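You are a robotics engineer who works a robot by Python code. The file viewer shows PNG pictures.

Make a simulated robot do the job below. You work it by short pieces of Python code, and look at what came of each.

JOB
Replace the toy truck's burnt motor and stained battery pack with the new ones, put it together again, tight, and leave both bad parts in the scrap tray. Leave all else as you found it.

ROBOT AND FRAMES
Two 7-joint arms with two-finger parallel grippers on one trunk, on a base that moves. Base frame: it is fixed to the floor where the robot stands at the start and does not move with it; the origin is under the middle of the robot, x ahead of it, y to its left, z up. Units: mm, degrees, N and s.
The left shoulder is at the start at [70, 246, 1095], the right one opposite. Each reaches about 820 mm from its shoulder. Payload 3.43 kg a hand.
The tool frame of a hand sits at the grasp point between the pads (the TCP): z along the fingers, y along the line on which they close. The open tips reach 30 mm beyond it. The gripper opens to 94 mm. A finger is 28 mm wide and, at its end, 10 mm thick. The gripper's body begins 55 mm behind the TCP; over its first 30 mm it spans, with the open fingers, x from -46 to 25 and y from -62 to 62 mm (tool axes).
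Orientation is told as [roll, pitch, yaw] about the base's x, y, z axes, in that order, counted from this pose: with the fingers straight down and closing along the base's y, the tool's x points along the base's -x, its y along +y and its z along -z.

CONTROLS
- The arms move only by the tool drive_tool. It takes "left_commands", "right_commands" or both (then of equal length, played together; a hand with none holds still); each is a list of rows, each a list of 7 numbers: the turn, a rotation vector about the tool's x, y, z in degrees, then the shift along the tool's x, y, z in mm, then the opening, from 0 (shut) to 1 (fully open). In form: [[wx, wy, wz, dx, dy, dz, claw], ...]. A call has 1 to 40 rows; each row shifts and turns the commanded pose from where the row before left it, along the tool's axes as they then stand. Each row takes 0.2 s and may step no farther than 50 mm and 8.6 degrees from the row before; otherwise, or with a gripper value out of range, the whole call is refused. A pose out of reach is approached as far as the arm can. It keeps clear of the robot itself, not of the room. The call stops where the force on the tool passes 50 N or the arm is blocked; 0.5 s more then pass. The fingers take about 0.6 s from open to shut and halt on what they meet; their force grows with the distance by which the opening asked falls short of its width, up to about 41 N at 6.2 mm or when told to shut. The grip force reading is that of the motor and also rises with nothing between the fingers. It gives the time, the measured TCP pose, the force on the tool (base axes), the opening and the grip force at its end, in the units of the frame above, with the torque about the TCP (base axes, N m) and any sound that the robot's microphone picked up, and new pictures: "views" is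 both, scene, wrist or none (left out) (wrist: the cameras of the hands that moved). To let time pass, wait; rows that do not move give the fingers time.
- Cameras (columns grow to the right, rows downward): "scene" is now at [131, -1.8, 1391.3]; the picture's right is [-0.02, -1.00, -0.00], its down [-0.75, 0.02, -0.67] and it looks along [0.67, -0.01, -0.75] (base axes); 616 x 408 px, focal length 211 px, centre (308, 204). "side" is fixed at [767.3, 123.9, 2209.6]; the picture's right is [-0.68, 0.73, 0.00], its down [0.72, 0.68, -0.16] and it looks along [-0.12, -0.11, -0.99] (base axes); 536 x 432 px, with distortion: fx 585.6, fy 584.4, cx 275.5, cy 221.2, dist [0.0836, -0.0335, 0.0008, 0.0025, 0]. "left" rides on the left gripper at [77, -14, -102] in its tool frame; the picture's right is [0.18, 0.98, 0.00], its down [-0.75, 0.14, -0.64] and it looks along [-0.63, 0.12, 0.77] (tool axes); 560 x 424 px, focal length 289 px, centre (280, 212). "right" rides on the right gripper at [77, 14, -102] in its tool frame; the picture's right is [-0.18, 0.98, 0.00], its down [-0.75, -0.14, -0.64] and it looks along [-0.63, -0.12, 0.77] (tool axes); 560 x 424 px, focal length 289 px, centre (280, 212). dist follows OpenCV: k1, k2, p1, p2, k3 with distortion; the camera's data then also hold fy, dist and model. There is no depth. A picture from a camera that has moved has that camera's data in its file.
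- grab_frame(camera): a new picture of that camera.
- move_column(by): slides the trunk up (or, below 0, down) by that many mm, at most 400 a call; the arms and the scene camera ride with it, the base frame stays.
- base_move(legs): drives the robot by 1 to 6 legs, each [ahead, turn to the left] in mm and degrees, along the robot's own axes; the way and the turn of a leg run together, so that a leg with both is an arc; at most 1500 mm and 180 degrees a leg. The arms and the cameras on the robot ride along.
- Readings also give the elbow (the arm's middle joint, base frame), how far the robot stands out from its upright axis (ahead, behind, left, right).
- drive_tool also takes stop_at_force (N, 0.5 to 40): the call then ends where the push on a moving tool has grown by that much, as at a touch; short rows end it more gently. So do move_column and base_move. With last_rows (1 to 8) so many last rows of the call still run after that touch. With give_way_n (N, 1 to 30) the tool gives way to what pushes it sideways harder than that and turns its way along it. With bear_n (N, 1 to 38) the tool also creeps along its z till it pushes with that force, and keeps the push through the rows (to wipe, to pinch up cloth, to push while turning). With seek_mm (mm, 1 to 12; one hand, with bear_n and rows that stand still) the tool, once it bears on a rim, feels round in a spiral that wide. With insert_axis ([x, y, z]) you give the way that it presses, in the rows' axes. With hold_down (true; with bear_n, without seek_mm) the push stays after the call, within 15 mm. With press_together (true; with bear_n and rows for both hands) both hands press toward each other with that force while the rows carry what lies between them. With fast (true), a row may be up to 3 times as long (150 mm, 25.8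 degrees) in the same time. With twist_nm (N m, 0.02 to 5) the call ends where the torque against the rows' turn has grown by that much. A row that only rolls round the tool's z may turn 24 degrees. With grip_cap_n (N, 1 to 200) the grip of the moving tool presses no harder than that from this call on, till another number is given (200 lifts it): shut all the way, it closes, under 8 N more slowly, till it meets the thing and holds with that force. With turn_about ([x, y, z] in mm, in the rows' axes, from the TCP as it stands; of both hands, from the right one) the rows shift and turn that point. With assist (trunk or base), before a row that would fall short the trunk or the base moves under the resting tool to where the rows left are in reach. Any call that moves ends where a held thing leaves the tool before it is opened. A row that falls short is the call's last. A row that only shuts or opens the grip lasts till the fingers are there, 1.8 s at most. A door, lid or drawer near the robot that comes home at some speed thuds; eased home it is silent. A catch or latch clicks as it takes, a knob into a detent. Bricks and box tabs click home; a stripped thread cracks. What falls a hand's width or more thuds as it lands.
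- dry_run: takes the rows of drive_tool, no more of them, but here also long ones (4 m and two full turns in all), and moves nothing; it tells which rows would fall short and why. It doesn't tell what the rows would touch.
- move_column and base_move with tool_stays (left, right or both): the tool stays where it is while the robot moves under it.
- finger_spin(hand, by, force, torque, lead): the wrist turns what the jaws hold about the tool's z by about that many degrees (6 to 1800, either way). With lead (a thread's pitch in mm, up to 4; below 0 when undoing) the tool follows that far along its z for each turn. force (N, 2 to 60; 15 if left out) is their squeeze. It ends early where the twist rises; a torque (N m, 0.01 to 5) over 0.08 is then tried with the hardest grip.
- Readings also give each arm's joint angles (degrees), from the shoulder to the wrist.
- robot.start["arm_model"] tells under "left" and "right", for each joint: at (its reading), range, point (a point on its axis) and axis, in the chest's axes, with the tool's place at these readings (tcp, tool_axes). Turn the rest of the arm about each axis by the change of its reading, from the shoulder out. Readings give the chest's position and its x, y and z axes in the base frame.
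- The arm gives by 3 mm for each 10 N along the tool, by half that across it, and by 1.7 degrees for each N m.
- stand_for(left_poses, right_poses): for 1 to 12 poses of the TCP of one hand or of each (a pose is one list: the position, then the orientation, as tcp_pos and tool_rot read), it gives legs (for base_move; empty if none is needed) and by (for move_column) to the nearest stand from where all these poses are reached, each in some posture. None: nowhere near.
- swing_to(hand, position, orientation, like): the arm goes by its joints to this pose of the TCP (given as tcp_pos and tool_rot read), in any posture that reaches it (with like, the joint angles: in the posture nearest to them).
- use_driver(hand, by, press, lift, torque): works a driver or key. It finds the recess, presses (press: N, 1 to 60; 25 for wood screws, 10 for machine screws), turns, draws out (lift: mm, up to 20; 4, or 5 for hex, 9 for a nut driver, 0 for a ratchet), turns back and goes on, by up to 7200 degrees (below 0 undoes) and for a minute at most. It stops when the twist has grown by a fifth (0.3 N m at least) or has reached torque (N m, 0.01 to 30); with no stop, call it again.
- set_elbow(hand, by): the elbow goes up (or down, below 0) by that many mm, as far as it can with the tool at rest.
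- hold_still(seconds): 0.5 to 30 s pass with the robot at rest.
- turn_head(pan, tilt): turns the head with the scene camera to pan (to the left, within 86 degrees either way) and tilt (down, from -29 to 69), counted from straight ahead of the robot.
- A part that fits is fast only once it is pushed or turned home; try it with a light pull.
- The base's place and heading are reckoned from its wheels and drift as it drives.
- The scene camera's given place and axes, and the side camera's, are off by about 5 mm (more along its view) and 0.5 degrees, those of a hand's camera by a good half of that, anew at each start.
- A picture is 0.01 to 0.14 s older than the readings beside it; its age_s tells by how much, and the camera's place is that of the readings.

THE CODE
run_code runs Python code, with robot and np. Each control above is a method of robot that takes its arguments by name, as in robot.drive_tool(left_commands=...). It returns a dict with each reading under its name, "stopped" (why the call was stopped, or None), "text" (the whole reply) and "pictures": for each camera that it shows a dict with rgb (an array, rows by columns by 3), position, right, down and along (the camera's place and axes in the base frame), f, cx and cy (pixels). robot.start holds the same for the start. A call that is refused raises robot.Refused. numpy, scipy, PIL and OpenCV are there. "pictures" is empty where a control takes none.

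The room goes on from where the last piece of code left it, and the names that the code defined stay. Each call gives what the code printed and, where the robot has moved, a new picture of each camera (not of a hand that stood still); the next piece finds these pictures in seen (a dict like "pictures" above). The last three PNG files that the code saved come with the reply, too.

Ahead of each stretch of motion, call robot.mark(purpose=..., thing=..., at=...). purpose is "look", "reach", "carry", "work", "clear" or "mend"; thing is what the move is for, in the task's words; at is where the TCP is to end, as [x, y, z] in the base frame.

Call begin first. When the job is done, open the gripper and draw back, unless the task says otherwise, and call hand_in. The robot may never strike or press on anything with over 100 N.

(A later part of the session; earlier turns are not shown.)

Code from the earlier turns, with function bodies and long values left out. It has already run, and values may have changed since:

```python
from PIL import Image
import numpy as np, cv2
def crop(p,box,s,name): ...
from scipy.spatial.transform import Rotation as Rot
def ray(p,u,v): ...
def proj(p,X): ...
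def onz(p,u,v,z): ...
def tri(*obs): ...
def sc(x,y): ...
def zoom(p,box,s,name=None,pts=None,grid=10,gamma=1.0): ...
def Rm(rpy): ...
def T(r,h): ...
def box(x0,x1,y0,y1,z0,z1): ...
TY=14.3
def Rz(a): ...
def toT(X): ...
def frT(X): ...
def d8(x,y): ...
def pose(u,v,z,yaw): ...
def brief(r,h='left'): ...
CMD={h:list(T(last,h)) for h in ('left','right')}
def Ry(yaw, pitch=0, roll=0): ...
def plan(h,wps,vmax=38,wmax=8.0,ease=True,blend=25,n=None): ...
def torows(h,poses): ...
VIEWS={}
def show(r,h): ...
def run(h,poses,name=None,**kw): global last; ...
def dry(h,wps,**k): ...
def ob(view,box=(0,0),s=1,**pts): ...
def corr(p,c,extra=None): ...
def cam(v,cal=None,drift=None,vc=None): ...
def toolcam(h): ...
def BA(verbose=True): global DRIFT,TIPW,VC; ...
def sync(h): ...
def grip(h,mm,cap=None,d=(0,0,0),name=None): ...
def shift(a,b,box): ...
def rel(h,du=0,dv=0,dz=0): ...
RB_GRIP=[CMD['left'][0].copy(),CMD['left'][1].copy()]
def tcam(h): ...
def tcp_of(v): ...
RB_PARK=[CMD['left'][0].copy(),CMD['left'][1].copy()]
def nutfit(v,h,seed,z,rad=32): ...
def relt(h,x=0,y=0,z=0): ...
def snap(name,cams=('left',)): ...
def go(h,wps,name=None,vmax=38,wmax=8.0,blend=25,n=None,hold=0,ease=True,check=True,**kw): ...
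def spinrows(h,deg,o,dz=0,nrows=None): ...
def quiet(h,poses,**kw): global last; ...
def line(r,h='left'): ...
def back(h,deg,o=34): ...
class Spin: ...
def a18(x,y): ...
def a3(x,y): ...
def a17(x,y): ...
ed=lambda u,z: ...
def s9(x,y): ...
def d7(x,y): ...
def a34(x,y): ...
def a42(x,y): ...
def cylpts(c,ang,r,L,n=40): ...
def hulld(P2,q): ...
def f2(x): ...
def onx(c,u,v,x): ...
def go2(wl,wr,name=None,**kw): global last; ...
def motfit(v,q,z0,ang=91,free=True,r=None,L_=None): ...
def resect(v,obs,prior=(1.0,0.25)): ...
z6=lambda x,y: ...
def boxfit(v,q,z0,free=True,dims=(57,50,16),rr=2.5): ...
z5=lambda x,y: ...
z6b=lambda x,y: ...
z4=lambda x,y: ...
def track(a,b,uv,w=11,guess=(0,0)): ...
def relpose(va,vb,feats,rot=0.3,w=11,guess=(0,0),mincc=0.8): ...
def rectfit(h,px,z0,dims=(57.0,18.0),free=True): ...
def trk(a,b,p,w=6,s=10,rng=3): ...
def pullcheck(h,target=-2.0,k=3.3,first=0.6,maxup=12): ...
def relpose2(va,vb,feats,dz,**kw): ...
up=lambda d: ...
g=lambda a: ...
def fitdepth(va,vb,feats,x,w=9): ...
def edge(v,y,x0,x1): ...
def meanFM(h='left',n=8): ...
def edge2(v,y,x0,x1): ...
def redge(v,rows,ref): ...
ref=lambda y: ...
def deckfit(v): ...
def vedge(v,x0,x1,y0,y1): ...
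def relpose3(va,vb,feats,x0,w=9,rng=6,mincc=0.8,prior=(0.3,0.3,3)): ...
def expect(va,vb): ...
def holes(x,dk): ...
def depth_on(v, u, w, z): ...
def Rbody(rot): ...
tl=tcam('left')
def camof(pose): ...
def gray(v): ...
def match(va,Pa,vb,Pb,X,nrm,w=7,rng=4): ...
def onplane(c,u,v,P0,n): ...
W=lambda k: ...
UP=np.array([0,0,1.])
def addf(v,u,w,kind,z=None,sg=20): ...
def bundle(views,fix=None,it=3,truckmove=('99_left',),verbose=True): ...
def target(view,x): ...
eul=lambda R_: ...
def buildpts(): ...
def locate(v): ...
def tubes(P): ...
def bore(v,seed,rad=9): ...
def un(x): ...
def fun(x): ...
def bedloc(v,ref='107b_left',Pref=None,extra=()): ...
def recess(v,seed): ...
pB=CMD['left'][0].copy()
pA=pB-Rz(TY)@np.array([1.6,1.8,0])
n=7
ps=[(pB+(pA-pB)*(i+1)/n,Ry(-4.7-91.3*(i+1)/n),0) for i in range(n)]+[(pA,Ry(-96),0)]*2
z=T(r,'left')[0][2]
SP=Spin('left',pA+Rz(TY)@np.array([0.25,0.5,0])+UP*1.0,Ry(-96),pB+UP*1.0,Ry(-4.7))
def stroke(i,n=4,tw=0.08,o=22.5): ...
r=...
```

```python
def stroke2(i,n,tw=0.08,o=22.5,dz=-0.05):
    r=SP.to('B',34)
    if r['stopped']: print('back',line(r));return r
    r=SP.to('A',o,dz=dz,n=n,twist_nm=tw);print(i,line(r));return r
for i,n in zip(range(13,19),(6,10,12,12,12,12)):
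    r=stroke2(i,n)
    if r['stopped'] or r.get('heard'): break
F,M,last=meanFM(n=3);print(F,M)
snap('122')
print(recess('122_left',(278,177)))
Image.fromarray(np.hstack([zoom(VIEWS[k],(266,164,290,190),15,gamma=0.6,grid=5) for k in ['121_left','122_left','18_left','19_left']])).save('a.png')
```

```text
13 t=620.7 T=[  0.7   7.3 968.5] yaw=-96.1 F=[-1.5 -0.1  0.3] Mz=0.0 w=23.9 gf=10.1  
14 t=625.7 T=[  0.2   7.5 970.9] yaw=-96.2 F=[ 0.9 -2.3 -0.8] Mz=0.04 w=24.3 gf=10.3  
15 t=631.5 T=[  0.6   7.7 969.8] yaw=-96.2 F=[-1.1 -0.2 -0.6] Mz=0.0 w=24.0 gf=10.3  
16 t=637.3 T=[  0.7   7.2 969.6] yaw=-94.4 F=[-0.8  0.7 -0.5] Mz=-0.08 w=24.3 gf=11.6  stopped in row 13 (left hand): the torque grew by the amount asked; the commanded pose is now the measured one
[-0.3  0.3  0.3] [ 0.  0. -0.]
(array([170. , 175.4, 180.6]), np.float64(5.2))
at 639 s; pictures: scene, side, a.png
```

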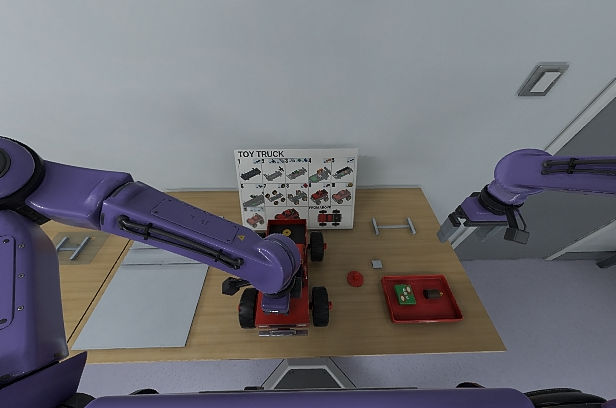

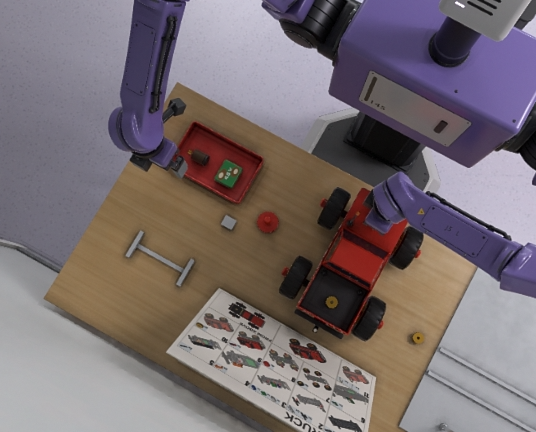

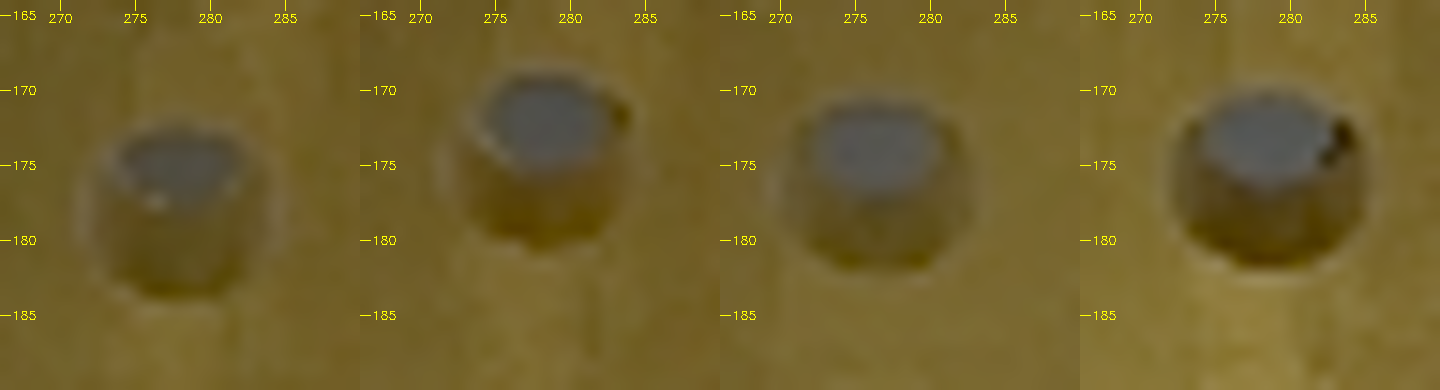

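```python
off=SP.p['B']-SP.p['A'];SP.p['A']=CMD['left'][0].copy()-UP*0.5;SP.p['B']=SP.p['A']+off;CMD['left'][1]=Ry(-94.4)
r=SP.to('B',34);print(line(r))
snap('123');print(bore('123_left',(278,176)))
r=quiet('left',[(CMD['left'][0],CMD['left'][1],21/94)]);print(line(r))
r=SP.to('A',21,n=30,twist_nm=0.14);print(line(r))
F,M,last=meanFM(n=3);print(F,M.tolist())
snap('124');print(recess('124_left',(278,176)))
Image.fromarray(np.hstack([zoom(VIEWS[k],(245,130,315,205),8,gamma=0.6) for k in ['123_left','124_left','19_left']])).save('a.png')
```

```text
t=640.7 T=[  2.9   8.5 969.2] yaw=-4.3 F=[-0.7  0.5  0.4] Mz=0.0 w=34.3 gf=0.1  
(array([278.3, 176.5]), np.float64(12.2))
t=642.0 T=[  1.7   9.1 970. ] yaw=-4.2 F=[-0.3  0.6  2.1] Mz=-0.01 w=24.0 gf=18.2  
t=643.9 T=[  1.8   8.8 970. ] yaw=-14.4 F=[0.  0.4 1.4] Mz=-0.15 w=24.0 gf=18.3  stopped in row 4 (left hand): the torque grew by the amount asked; the commanded pose is now the measured one
[0.2 0.2 0.4] [0.013, -0.003, -0.05]
(array([171. , 176.2, 181. ]), np.float64(4.8))
at 645 s; pictures: scene, left, side, a.png
```

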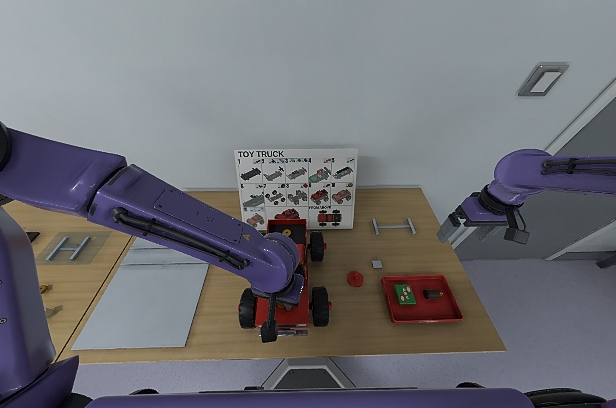

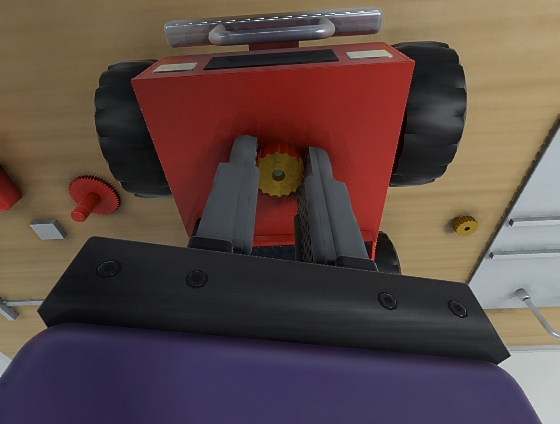

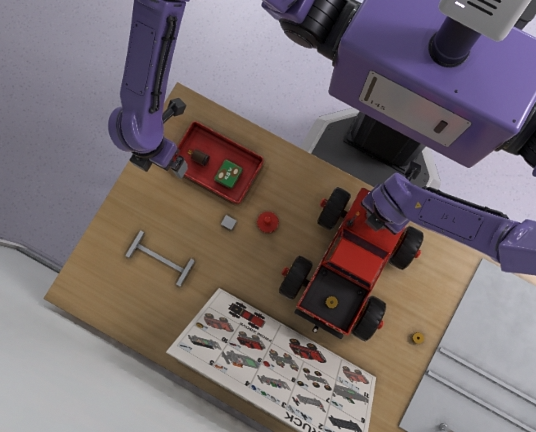

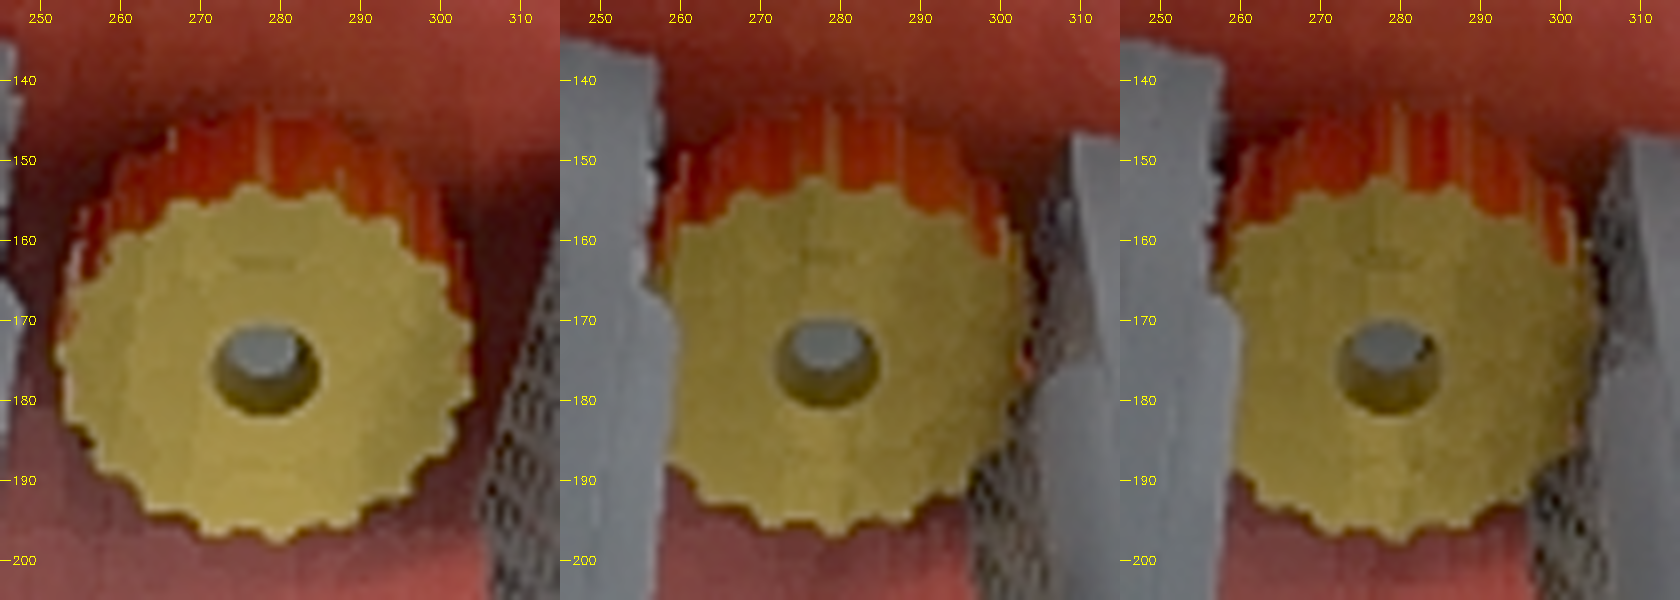

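```python
CMD['left'][1]=T(last,'left')[1]
for k in range(3):
    r=quiet('left',spinrows('left',2.5,21/94,nrows=2));print(line(r))
    if r['left_torque'][2]>0.12 or r.get('heard'): break
```

```text
t=646.3 T=[  1.9   8.8 970. ] yaw=-16.4 F=[-0.3  0.4 -0.1] Mz=0.17 w=24.0 gf=18.0
at 646 s; pictures: scene, side
```

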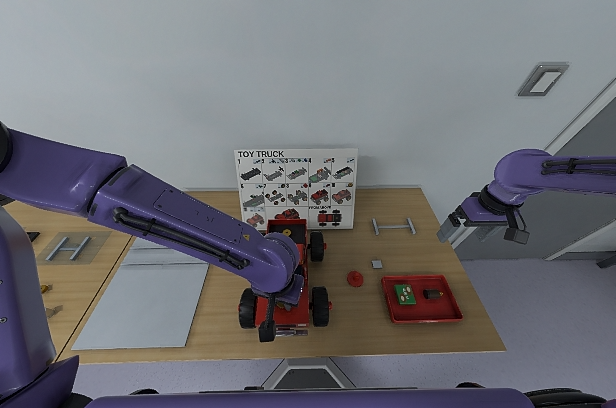

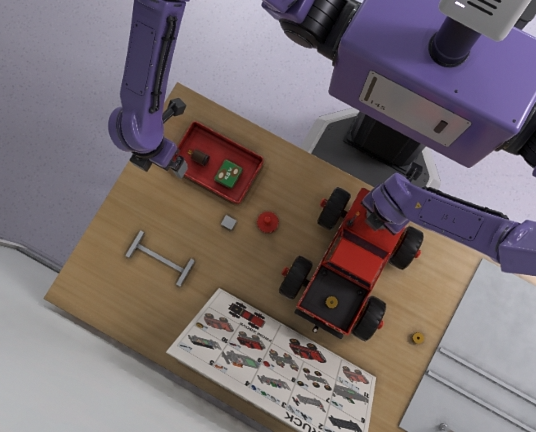

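```python
for k in range(2,9):
    k=f'{k}_left'
    if VIEWS[k].get('tcp') is not None: p,R_=VIEWS[k]['tcp'];print(k,toT(p),eul(R_))
print(toT(RB_GRIP[0]),eul(RB_GRIP[1]),toT(RB_PARK[0]),eul(RB_PARK[1]))
Image.fromarray(np.vstack([np.hstack([VIEWS[f'{k}_left']['rgb'] for k in ks]) for ks in [(3,4,5),(6,7,8)]])).save('a.png')
robot.mark(purpose='clear',thing='front thumb nut',at=[float(x) for x in frT([14,55,997])])
r=quiet('left',[(CMD['left'][0],CMD['left'][1],35/94)]);print(line(r))
r=go('left',[(rel('left',0,0,24),None,35),(frT([12,55,1000]),Ry(-22),35),(frT([60,130,1010]),Ry(-40),32)],blend=12,vmax=32)
robot.mark(purpose='reach',thing='roll bar',at=[float(x) for x in RB_PARK[0]])
r=go('left',[(frT([290,370,1000]),RB_PARK[1],30),(RB_PARK[0]+UP*40,RB_PARK[1],30)],'125',blend=35)
```

```text
2_left [ 159.4    1.4 1106. ] [ -0.1  -0.2 -89.8]
3_left [ 161.2    8.1 1009.7] [  0.1   0.1 -89.9]
4_left [ 163.8    7.1 1010.1] [  0.1   0.2 -89.9]
5_left [ 163.8    9.3 1014.8] [ -0.1   0.1 -89.8]
6_left [330.4 408.5 962.1] [  0.    0.  -89.8]
7_left [324.9 409.  902.6] [  0.1   0.1 -89.8]
8_left [324.1 408.  941.9] [  0.2   0.1 -89.8]
[ 162.5    8.7 1009.7] [  0.1   0.1 -89.9] [324.9 409.  902.6] [  0.1   0.1 -89.8]
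t=646.9 T=[  2.1   8.6 969.9] yaw=-16.3 F=[0.1 0.2 0.2] Mz=-0.01 w=35.1 gf=0.0  
t=648.9 left T=[  61.2  129.6 1009.9] rot=[ -0.1   0.1 -40.2] cmdT=[  60.  130. 1010.] F=[ 0.5 -0.2  0.5] M=[-0.01, -0.02, -0.04] w=32.7 gf=0.0 stop=None
    q [138.9, 52.1, 42.7, 137.6, -51.4, -78.9, 52.5] {"left joints allow a turn about the tool's z of": [240.0, -190.0]}
t=652.0 left T=[325.5 407.5 942.9] rot=[  0.    0.1 -90. ] cmdT=[324.9 409.  942.6] F=[ 0.1  0.5 -0.1] M=[0.03, 0.01, 0.02] w=30.9 gf=0.1 stop=None
    q [101.0, 46.8, 54.5, 54.1, -41.8, -86.7, -62.8] {"left joints allow a turn about the tool's z of": [110.0, -260.0]}
at 652 s; pictures: scene, left, side, a.png
```

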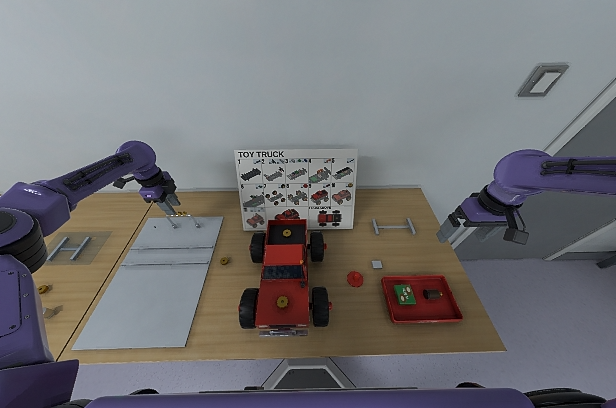

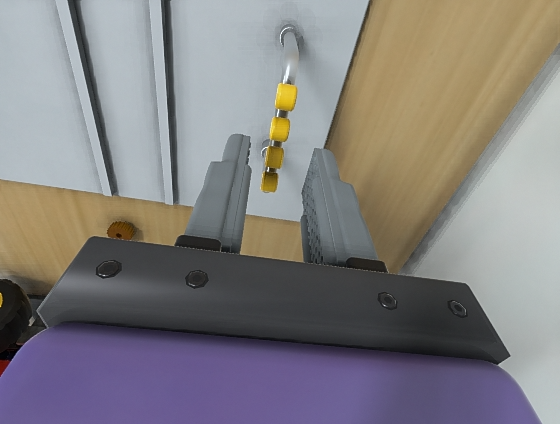

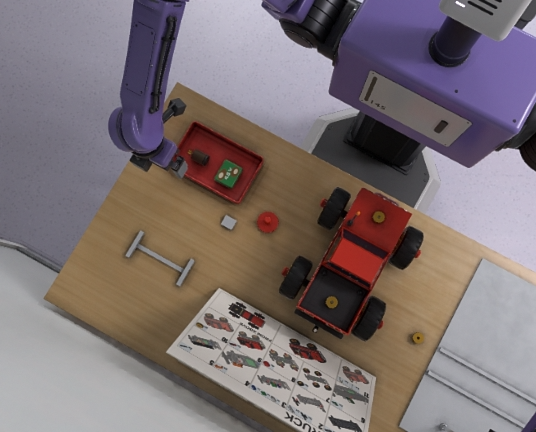

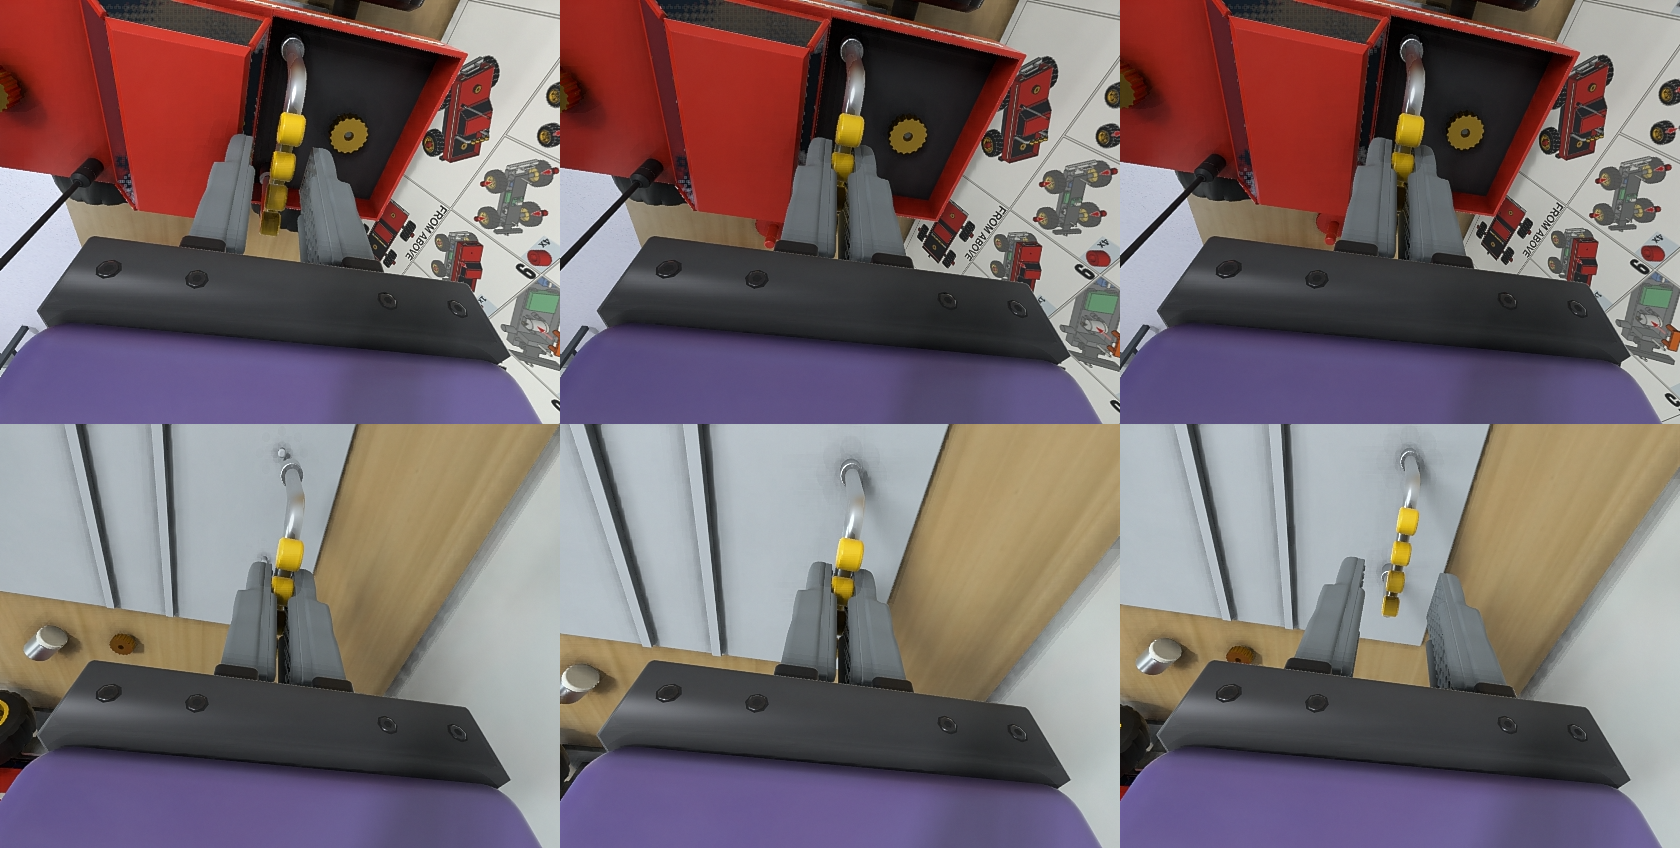

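```python
FR8=[(287,97,45),(281,129,45),(275,157,45),(271,183,45),(289,33,127),(264,152,127),(100,190,132),(170,200,132)]
x=relpose3('8_left','125_left',FR8,expect('8_left','125_left'),w=8,rng=6,mincc=0.7)
r=go('left',[(relt('left',x[0]*0.8,x[1]*0.8,39.3+x[2]),None,28)],'126',n=8,ease=False,stop_at_force=4)
FR7=[(290,130,5),(290,47,87),(296,75,40),(92,215,93),(161,225,93),(388,5,99),(322,207,99)]
x=relpose3('7_left','126_left',FR7,np.zeros(6),w=8,rng=6,mincc=0.7)
Image.fromarray(np.hstack([zoom(VIEWS[k],(240,20,330,230),4.5,gamma=0.9) for k in ['7_left','126_left','3_left','4_left']])).save('a.png')
```

```text
[(287, 97, [1.6, 0.8], 0.91), (281, 129, [1.2, 1.2], 0.89), (275, 157, [1.2, 1.2], 0.8), (271, 183, [0.6, 0.8], 0.95), (289, 33, [1.0, 1.4], 0.88), (264, 152, [0.2, 1.2], 0.8), (100, 190, [0.8, 0.4], 0.97), (170, 200, [0.6, 0.4], 0.98)]
 shift [0.04, -0.76, 1.07, -0.26, -0.12, -0.07] res [-0.3  0.5  0.  -0.1 -0.1 -0.2  0.3  0.1  0.1  0.   0.5 -0.3 -0.2 -0.  -0.1  0.1]
t=654.2 left T=[325.2 408.1 902.3] rot=[  0.    0.2 -90. ] cmdT=[324.4 409.1 902.2] F=[-0.7 -0.   0.7] M=[-0.03, 0.03, 0.0] w=28.2 gf=0.1 stop=None
    q [96.2, 45.0, 53.8, 51.4, -42.3, -81.4, -66.0] {"left joints allow a turn about the tool's z of": [110.0, -260.0]}
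[(290, 130, [-1.8, -1.6], 0.97), (290, 47, [-0.6, -1.2], 0.93), (296, 75, [-1.0, -1.6], 0.94), (92, 215, [-0.2, 0.2], 0.99), (161, 225, [-0.2, 0.0], 0.99), (322, 207, [5.2, -2.6], 0.36)]
 shift [0.78, -0.74, -0.68, -0.23, -0.09, -0.19] res [ 0.2  0.  -0.1 -0.  -0.1 -0.   0.  -0.1  0.   0.1]
at 654 s; pictures: scene, left, side, a.png
```

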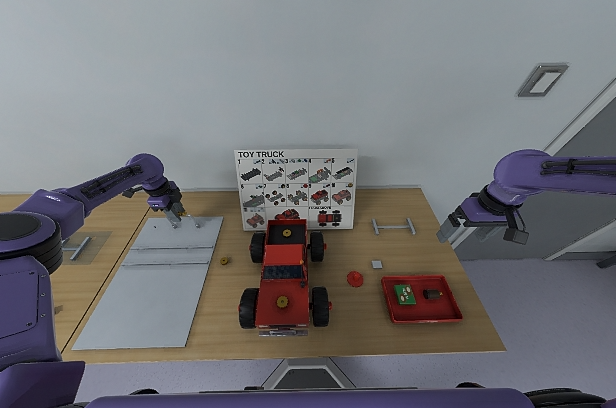

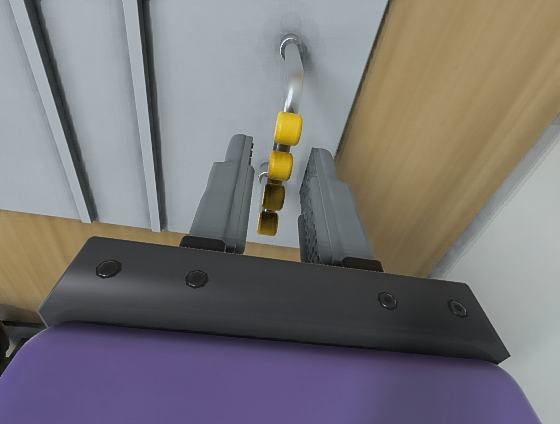

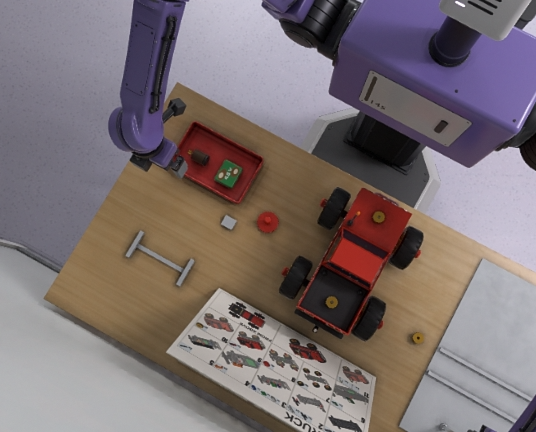

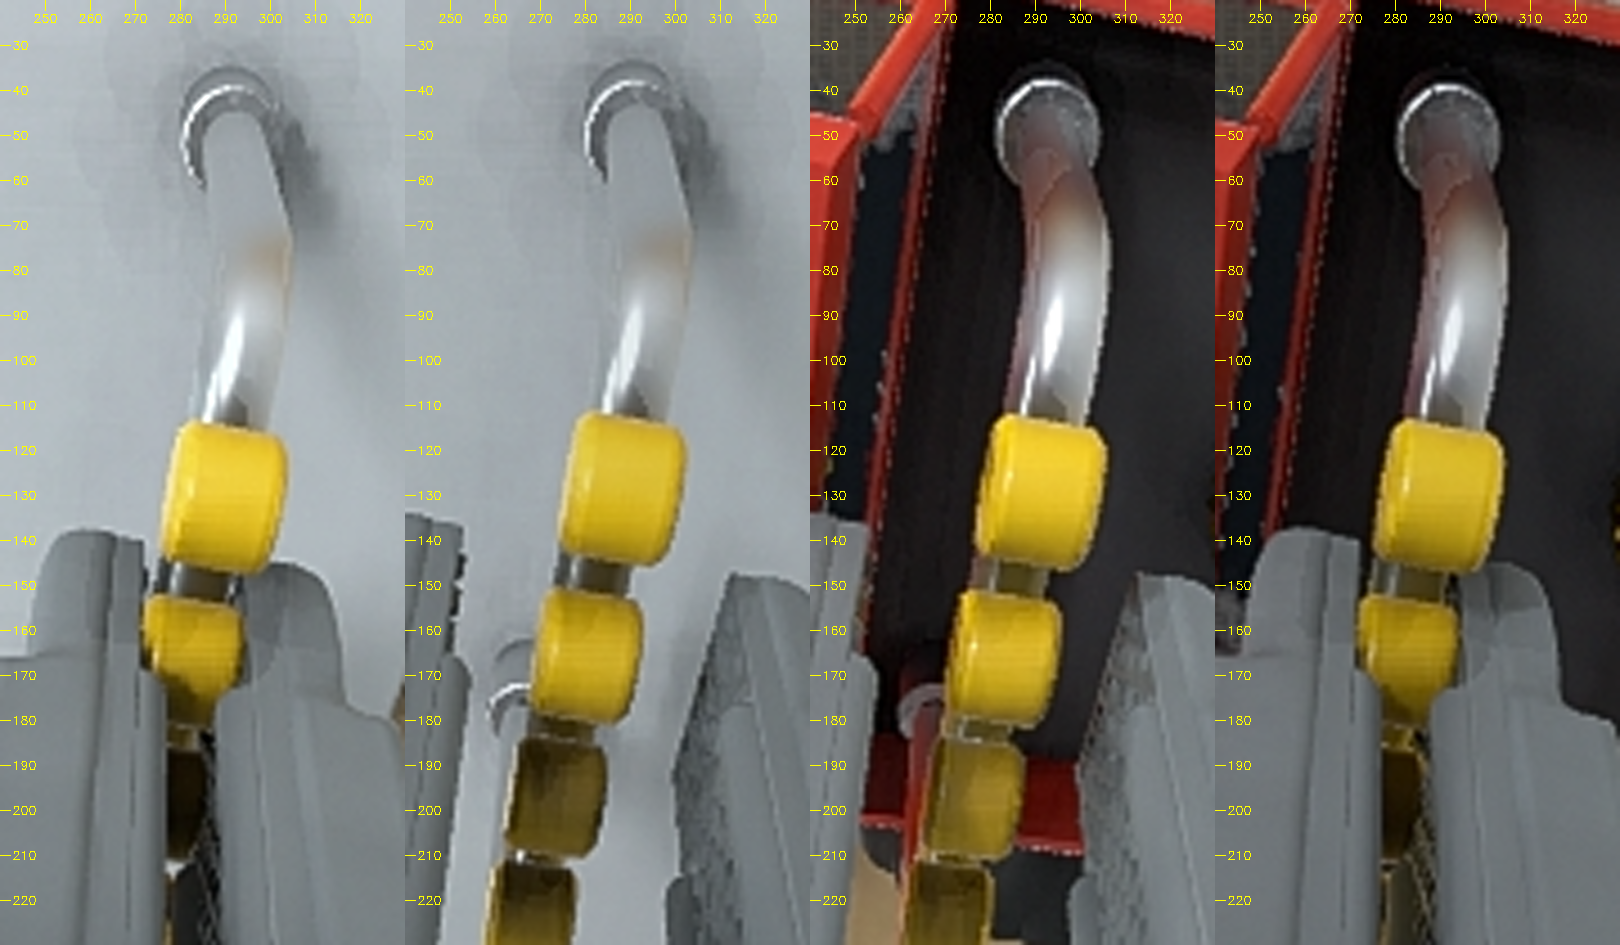

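```python
p=relt('left',0.6,-0.7,-0.4);R_=CMD['left'][1]
r=run('left',[(p,R_,28/94),(p,R_,0)],'127',grip_cap_n=30)
assert 7<r['left_gripper_width']<11.5
robot.mark(purpose='carry',thing='roll bar',at=[float(x) for x in RB_GRIP[0]])
r=go('left',[(rel('left',0,0,22),None,None)],'128',n=6,ease=False,stop_at_force=15)
FRB=[(290,130,5),(290,45,87),(296,75,40),(283,163,5)]
x=relpose3('6_left','128_left',FRB,np.zeros(6),w=8,rng=6,mincc=0.7)
```

```text
t=655.7 left T=[323.8 408.2 903.2] rot=[  0.    0.2 -90. ] cmdT=[323.7 409.7 902.6] F=[-1.1  0.2 -0.1] M=[-0.01, -0.01, -0.01] w=9.3 gf=27.6 stop=None
    q [96.3, 45.1, 53.7, 51.5, -42.3, -81.4, -66.0] {"left joints allow a turn about the tool's z of": [110.0, -260.0]}
t=657.4 left T=[324.3 408.9 925.6] rot=[  0.    0.2 -90. ] cmdT=[323.7 409.7 924.6] F=[ 0.4  0.3 -0.4] M=[-0.0, -0.02, -0.03] w=9.3 gf=26.8 stop=None
    q [99.6, 46.1, 53.0, 53.6, -41.7, -83.8, -64.3] {"left joints allow a turn about the tool's z of": [110.0, -260.0]}
[(290, 130, [0.0, 0.0], 0.99), (290, 45, [1.0, 0.2], 0.95), (296, 75, [-0.2, 0.8], 0.92), (283, 163, [-0.2, 0.0], 0.98)]
 shift [-0.44, -0.1, 0.84, -0.22, 0.13, 0.29] res [-0.1  0.2 -0.3  0.2  0.5 -0.3  0.  -0.1]
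at 657 s; pictures: scene, left, side
```

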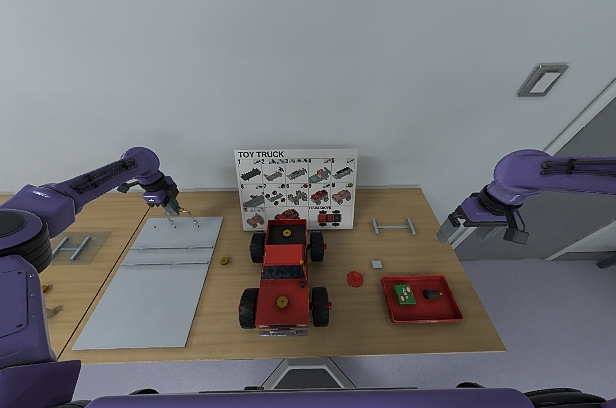

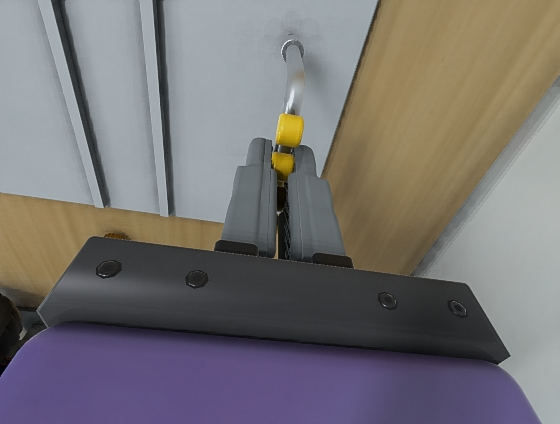

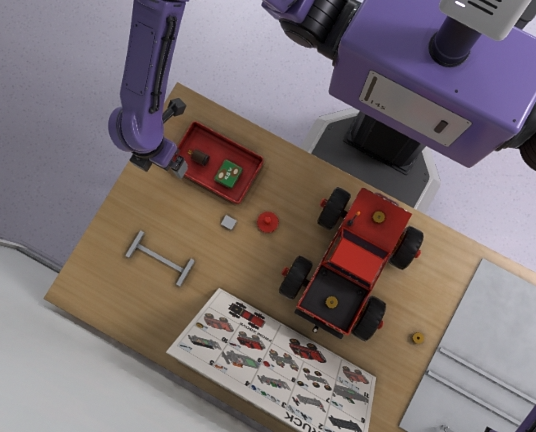

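```python
Rr_=Ry(-89.3)
r=go('left',[(frT([310,395,1000]),None,None),(frT([215,230,1078]),Rr_,None),(frT([190,20,1078]),Rr_,None),(frT([166,9,1065]),Rr_,None),(frT([164,9,1034]),Rr_,None)],'129',blend=18,vmax=34)
Image.fromarray(cv2.resize(np.hstack([VIEWS[k]['rgb'][:300] for k in ['4_left','129_left']]),None,fx=1.65,fy=1.65,interpolation=cv2.INTER_CUBIC)).save('a.png')
```

```text
t=661.7 left T=[ 162.8    7.3 1033.7] rot=[ -0.2  -0.2 -89.4] cmdT=[ 164.    9. 1034.] F=[ 0.9 -0.1  0. ] M=[0.06, 0.04, 0.03] w=9.3 gf=28.0 stop=None
    q [124.7, 23.9, 57.7, 106.2, -39.2, -80.0, 1.1] {"left joints allow a turn about the tool's z of": [220.0, -220.0]}
at 662 s; pictures: scene, left, side, a.png
```

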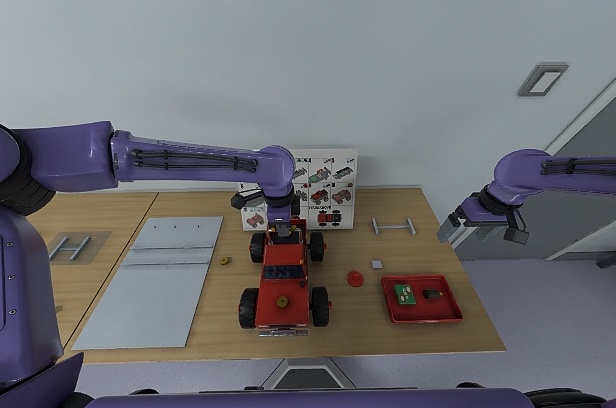

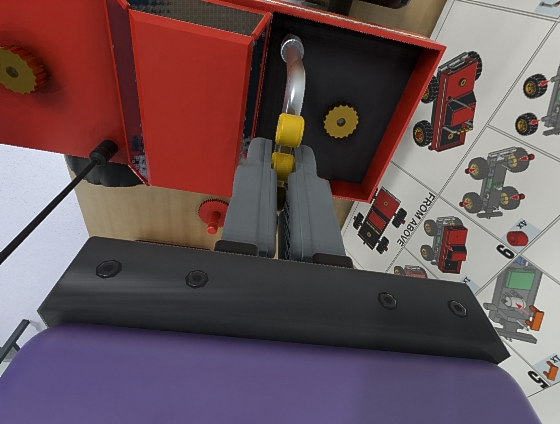

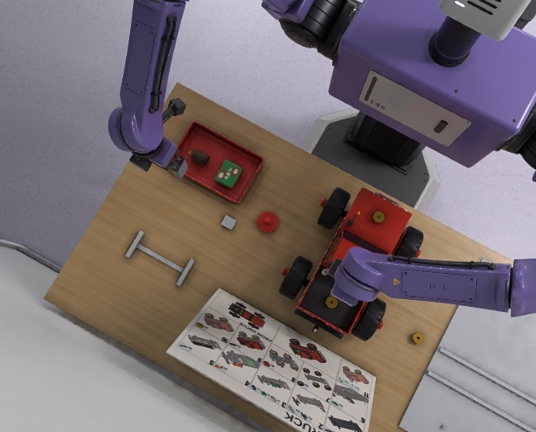

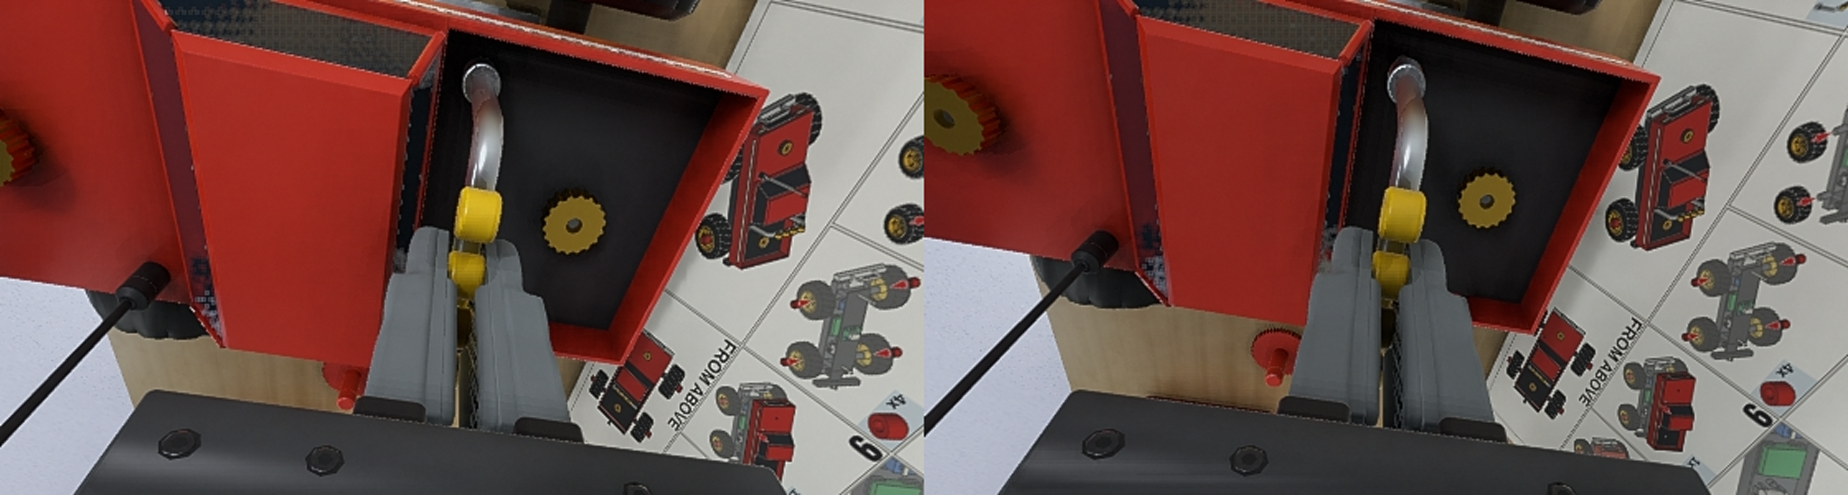

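```python
z3=1009.7
FR3=[(465,54,z3-935),(378,222,z3-935),(349,136,z3-925.5),(106,19,z3-974),(247,47,z3-974),(270,18,z3-936),(137,210,z3-972),(91,167,z3-945),(455,58,z3-935),(368,201,z3-914),(372,216,z3-935)]
def rbcheck(v):
    e=expect('3_left',v);xb=relpose3('3_left',v,FR3,e,w=7,rng=7,mincc=0.8,prior=(.15,.15,1))
    xr=relpose3('3_left',v,[(292,130,5),(292,47,87),(297,75,40),(285,163,5)],[0,-.8,0,0,0,0],w=8,rng=5,mincc=0.7,prior=(.6,.3,.3))
    Rb=Rot.from_rotvec(xb[3:],degrees=True);Rr2=Rot.from_rotvec(xr[3:],degrees=True);out=[]
    for nm,xx in[('left',43.7),('right',-43.7)]:
        foot=Rr2.apply([xx,0.5,97])+xr[:3];pin=Rb.apply([xx,0.5,85])+xb[:3];out.append(pin-foot);print(nm,'pin top minus foot',np.round(pin-foot,2))
    return np.array(out)
o=rbcheck('129_left')
print('--- old grip, seated');o4=rbcheck('4_left');o5=rbcheck('5_left')
```

```text
[(465, 54, [-1.6, 2.4], 0.98), (378, 222, [5.0, 2.0], 0.75), (349, 136, [-0.8, 1.4], 0.98), (106, 19, [2.2, 4.0], 0.9), (247, 47, [0.4, 3.4], 0.89), (270, 18, [0.4, 3.0], 0.93), (137, 210, [1.6, 0.8], 0.8), (91, 167, [2.0, 1.4], 0.88), (455, 58, [-1.6, 2.4], 0.99), (368, 201, [-0.4, 1.4], 0.93), (372, 216, [-0.2, 0.8], 0.88)]
 shift [-0.53, -1.25, 25.11, -0.37, 0.23, 0.44] res [-0.   0.1  0.4  0.1  0.1  0.   0.  -0.1 -0.2  0.2 -0.2 -0.   0.1  0.   0.1 -0.6 -0.2 -0. ]
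[(292, 130, [0.2, 2.8], 0.97), (292, 47, [1.0, 2.0], 0.83), (297, 75, [0.8, 1.0], 0.99), (285, 163, [1.8, -4.0], 0.8)]
 shift [-2.56, 0.45, 8.06, -0.13, 0.23, -0.13] res [ 0.8 -4.6  0.  -0.  -0.1  0.3 -0.4  0.2]
left pin top minus foot [ 2.  -0.9  5. ]
right pin top minus foot [ 2.  -1.8  5. ]
--- old grip, seated
[(465, 54, [2.2, 4.2], 0.99), (378, 222, [1.8, 2.2], 0.97), (349, 136, [2.4, 2.8], 0.98), (106, 19, [6.0, 6.2], 0.9), (247, 47, [4.4, 5.6], 0.92), (270, 18, [3.8, 4.6], 0.97), (137, 210, [3.8, 2.8], 0.93), (91, 167, [4.2, 2.8], 0.91), (455, 58, [2.0, 4.2], 0.98), (368, 201, [1.8, 2.0], 0.94), (372, 216, [1.8, 2.2], 0.98)]
 shift [-0.56, -0.57, 0.12, -0.06, -0.08, -0.02] res [-0.  -0.   0.  -0.1 -0.1  0.1  0.1  0.   0.1 -0.  -0.2  0.2 -0.  -0.1 -0.3 -0.   0.2 -0.1 -0.   0.1  0.1 -0.1]
[(292, 130, [0.4, 2.4], 0.98), (292, 47, [0.4, 1.4], 0.98), (297, 75, [0.4, 2.2], 0.98), (285, 163, [1.8, -2.8], 0.81)]
 shift [-3.82, 0.73, 9.34, 0.28, 1.13, -0.14] res [ 0.5 -2.2  0.   0.1 -0.1  0.1 -0.4  0.3]
left pin top minus foot [  1.2  -0.6 -20.3]
right pin top minus foot [  1.2  -0.8 -22.1]
[(465, 54, [1.4, -1.4], 0.99), (378, 222, [2.8, -0.2], 0.87), (349, 136, [1.6, -1.2], 0.98), (106, 19, [3.4, -1.2], 0.93), (247, 47, [2.6, -1.4], 0.94), (270, 18, [2.4, -1.2], 0.96), (137, 210, [2.2, -1.4], 0.95), (91, 167, [2.2, -1.2], 0.91), (455, 58, [1.6, -1.4], 0.98), (368, 201, [1.6, -1.0], 0.89), (372, 216, [2.2, -1.0], 0.94)]
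 shift [-0.5, -1.56, 5.96, -0.28, -0.07, 0.01] res [ 0.3 -0.  -1.3 -0.8  0.1  0.1  0.  -0.1  0.  -0.1 -0.2  0.1  0.1  0.1  0.2  0.2  0.1  0.  -0.1  0.1 -0.7 -0. ]
[(292, 130, [0.4, 2.4], 0.98), (292, 47, [0.2, 1.4], 0.92), (297, 75, [0.6, 2.0], 0.98), (285, 163, [1.8, -3.4], 0.81)]
 shift [-3.79, 0.8, 9.81, 0.38, 1.04, -0.08] res [ 0.7 -2.8  0.1  0.1 -0.2  0.1 -0.3  0.3]
left pin top minus foot [  1.4  -1.2 -15. ]
right pin top minus foot [  1.4  -1.4 -16.7]
at 662 s; pictures: none, as the robot has not moved
```

```python
FR4=[(u-1.0,v+2.0,z) for u,v,z in FR3]
def rbcheck(v,verbose=True):
    e=expect('4_left',v);xb=relpose3('4_left',v,FR4,e,w=7,rng=7,mincc=0.8,prior=(.15,.15,1))
    dl,c1=track(VIEWS['4_left'],VIEWS[v],(290,130),12,(0,0));df,c2=track(VIEWS['4_left'],VIEWS[v],(291,46),10,(0,0));print('lamp',dl,round(c1,2),'foot',df,round(c2,2))
    L=onz(tl,290+dl[0],130+dl[1],5)-onz(tl,290,130,5);Ft=onz(tl,291+df[0],46+df[1],87)-onz(tl,291,46,87)
    Rb=Rot.from_rotvec(xb[3:],degrees=True);out=[]
    for nm,xx in[('left',43.7),('right',-43.7)]:
        d=Rb.apply([xx,0,85])+xb[:3]-(np.array([xx,0,97])+Ft);out.append(d);print(nm,'pin top minus foot',np.round(d,2))
    return np.array(out),xb
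o,xb=rbcheck('129_left')
Image.fromarray(np.hstack([zoom(VIEWS[k],(272,22,312,72),11,gamma=0.6,grid=5) for k in ['4_left','5_left','6_left','129_left']])).save('a.png')
```

```text
[(464.0, 56.0, [-3.6, -1.4], 0.92), (377.0, 224.0, [2.8, 0.8], 0.8), (348.0, 138.0, [-3.0, -1.2], 0.97), (105.0, 21.0, [-2.8, -1.4], 0.91), (246.0, 49.0, [-3.4, -1.6], 0.85), (269.0, 20.0, [-2.8, -1.2], 0.95), (136.0, 212.0, [-1.8, -1.6], 0.78), (90.0, 169.0, [-1.6, -1.6], 0.86), (454.0, 60.0, [-3.8, -1.4], 0.96), (367.0, 203.0, [-2.2, -0.6], 0.93), (371.0, 218.0, [2.8, 0.0], 0.8)]
 shift [0.03, -0.78, 24.99, -0.36, 0.27, 0.48] res [-0.   0.2  0.5  0.   0.  -0.1 -0.1 -0.1 -0.2  0.1 -0.   0.2  0.2  0.2  0.2 -0.4 -5.  -1.2]
lamp [-0.  0.] 0.97 foot [0.8 0.4] 0.86
left pin top minus foot [ 0.6 -0.4 12.8]
right pin top minus foot [ 0.6 -1.1 13.2]
at 662 s; pictures: a.png
```

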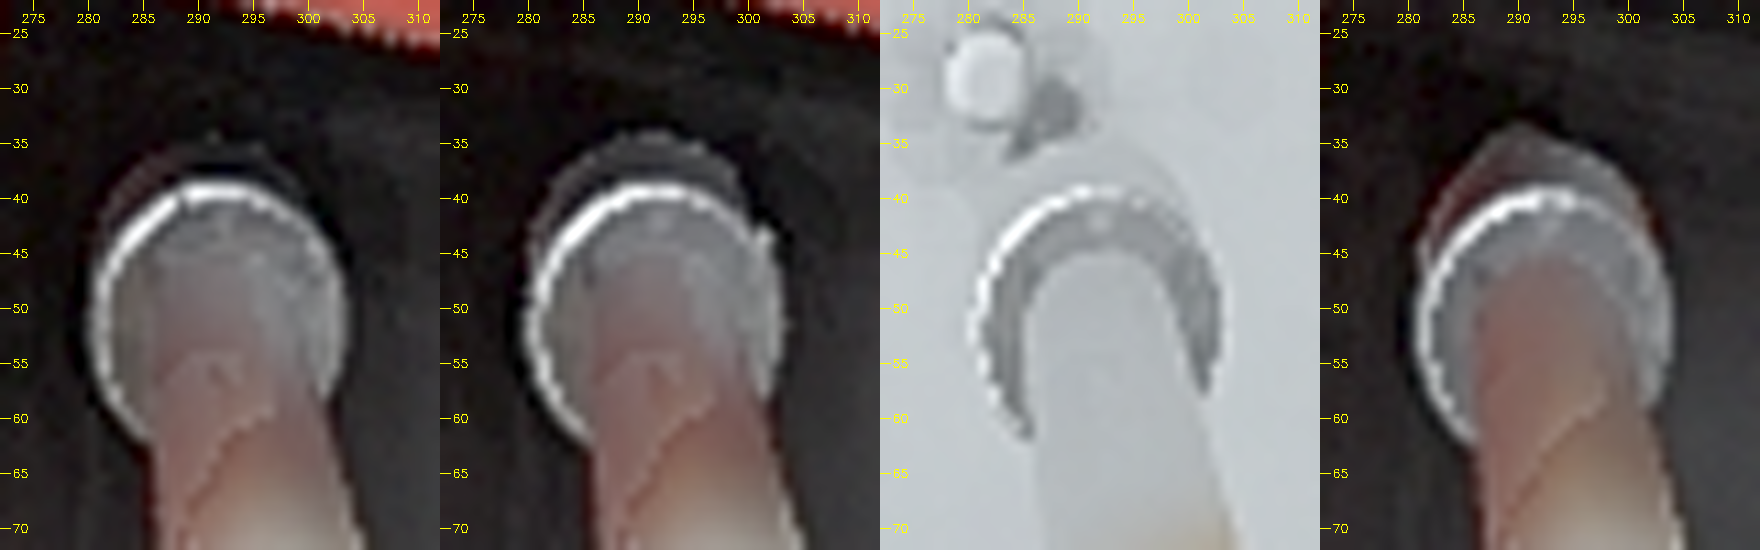

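```python
Rn=CMD['left'][1]@Rz(0.4)
r=go('left',[(relt('left',0.5,-0.7,4),Rn,None),(relt('left',0.5,-0.7,11),Rn,None)],'130',n=5,blend=1,ease=False,stop_at_force=3)
o,xb=rbcheck('130_left')
```

```text
t=663.1 left T=[ 163.2    9.2 1024.2] rot=[ -0.2  -0.2 -89.9] cmdT=[ 163.3    9.5 1023. ] F=[ 0.3 -0.5 -0.7] M=[-0.0, -0.01, 0.02] w=9.3 gf=27.5 stop=None
    q [123.8, 23.7, 57.2, 106.4, -40.6, -78.7, 0.6] {"left joints allow a turn about the tool's z of": [220.0, -220.0]}
[(464.0, 56.0, [0.0, -4.4], 0.93), (377.0, 224.0, [3.2, -1.2], 0.81), (348.0, 138.0, [-1.0, -3.0], 0.98), (105.0, 21.0, [-2.8, -6.2], 0.91), (246.0, 49.0, [-1.6, -5.8], 0.94), (269.0, 20.0, [-1.0, -5.0], 0.97), (136.0, 212.0, [-1.6, -3.0], 0.88), (90.0, 169.0, [-1.6, -3.2], 0.9), (454.0, 60.0, [-0.4, -4.2], 0.96), (367.0, 203.0, [-0.6, -1.6], 0.94), (371.0, 218.0, [2.2, -1.4], 0.84)]
 shift [0.17, -0.52, 14.47, -0.45, 0.17, -0.04] res [ 0.1  0.1 -3.3 -0.6  0.6  0.2  0.2 -0.1 -0.1 -0.1 -0.2  0.3 -0.1  0.  -0.1  0.3  0.4 -0.   0.5 -0.2 -2.3 -0.5]
lamp [ 0.1 -0.1] 0.97 foot [0.8 0.5] 0.87
left pin top minus foot [ 0.6 -0.4  2.3]
right pin top minus foot [ 0.6 -0.3  2.6]
at 663 s; pictures: scene, left, side
```

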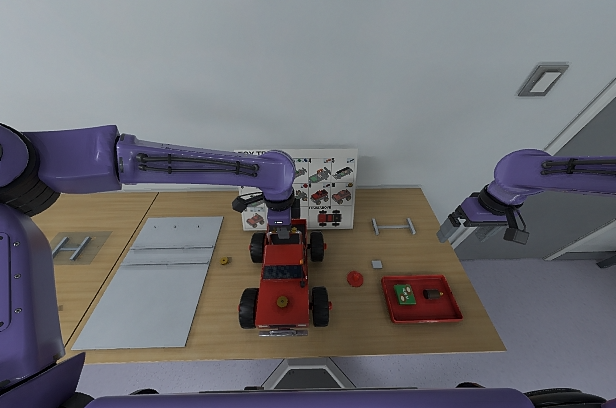

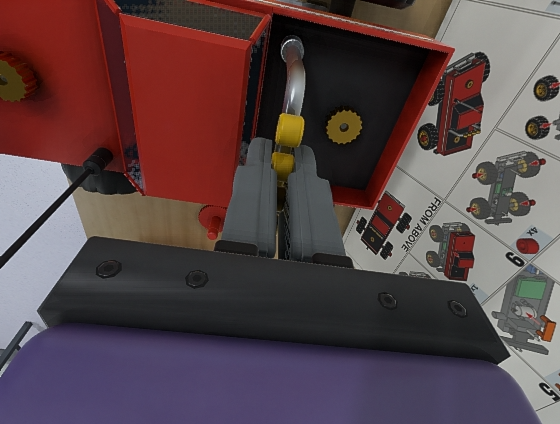

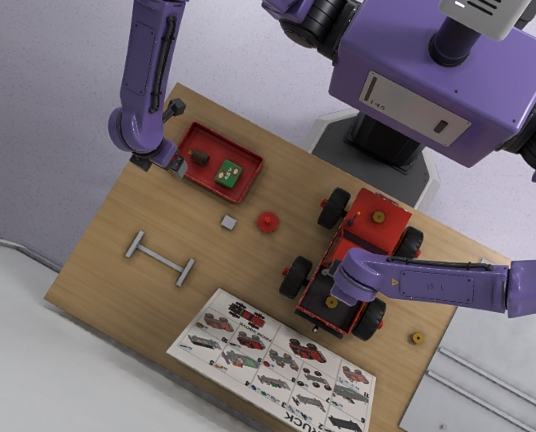

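```python
r=go('left',[(relt('left',0.5,-0.3,1),None,None),(relt('left',0.5,-0.3,19),None,None)],'131',n=12,blend=0.3,ease=False,stop_at_force=4)
o,xb=rbcheck('131_left')
```

```text
t=666.0 left T=[ 162.2    9.1 1009.4] rot=[ -0.1  -0.  -89.9] cmdT=[ 162.2    9.1 1009.4] F=[ 0.2 -0.7 -0.1] M=[0.13, -0.0, 0.01] w=9.3 gf=27.2 stop=stopped in row 12 (left hand): the force on the tool changed by as much as was asked; the commanded pose now lies on the row's line, as far along as the tool got
    q [122.2, 23.4, 56.7, 106.5, -42.8, -77.5, 1.0] {"left joints allow a turn about the tool's z of": [220.0, -220.0], 'heard': 'snap', 'stopped in row 12 (left hand)': "the force on the tool changed by as much as was asked; the commanded pose now lies on the row's line, as far along as the tool got"}
[(464.0, 56.0, [-1.2, -4.4], 0.98), (377.0, 224.0, [-0.6, -2.0], 0.97), (348.0, 138.0, [-2.0, -3.0], 0.98), (105.0, 21.0, [-4.2, -6.8], 0.92), (246.0, 49.0, [-3.4, -6.4], 0.93), (269.0, 20.0, [-2.2, -4.8], 0.96), (136.0, 212.0, [-2.8, -3.0], 0.93), (90.0, 169.0, [-2.6, -2.8], 0.95), (454.0, 60.0, [-1.0, -4.4], 0.96), (367.0, 203.0, [-1.2, -1.4], 0.94), (371.0, 218.0, [-0.6, -1.8], 0.98)]
 shift [0.05, -0.04, -0.27, -0.31, -0.08, -0.04] res [ 0.1 -0.  -0.2  0.2  0.7  0.1 -0.1  0.   0.2  0.1 -0.2 -0.1  0.   0.  -0.1 -0.1 -0.2  0.   0.4 -0.3 -0.3 -0.1]
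lamp [0.2 0.1] 0.97 foot [0.7 0.4] 0.91
left pin top minus foot [  0.1  -0.  -12.2]
right pin top minus foot [  0.1   0.  -12.3]
at 666 s; pictures: scene, left, side
```

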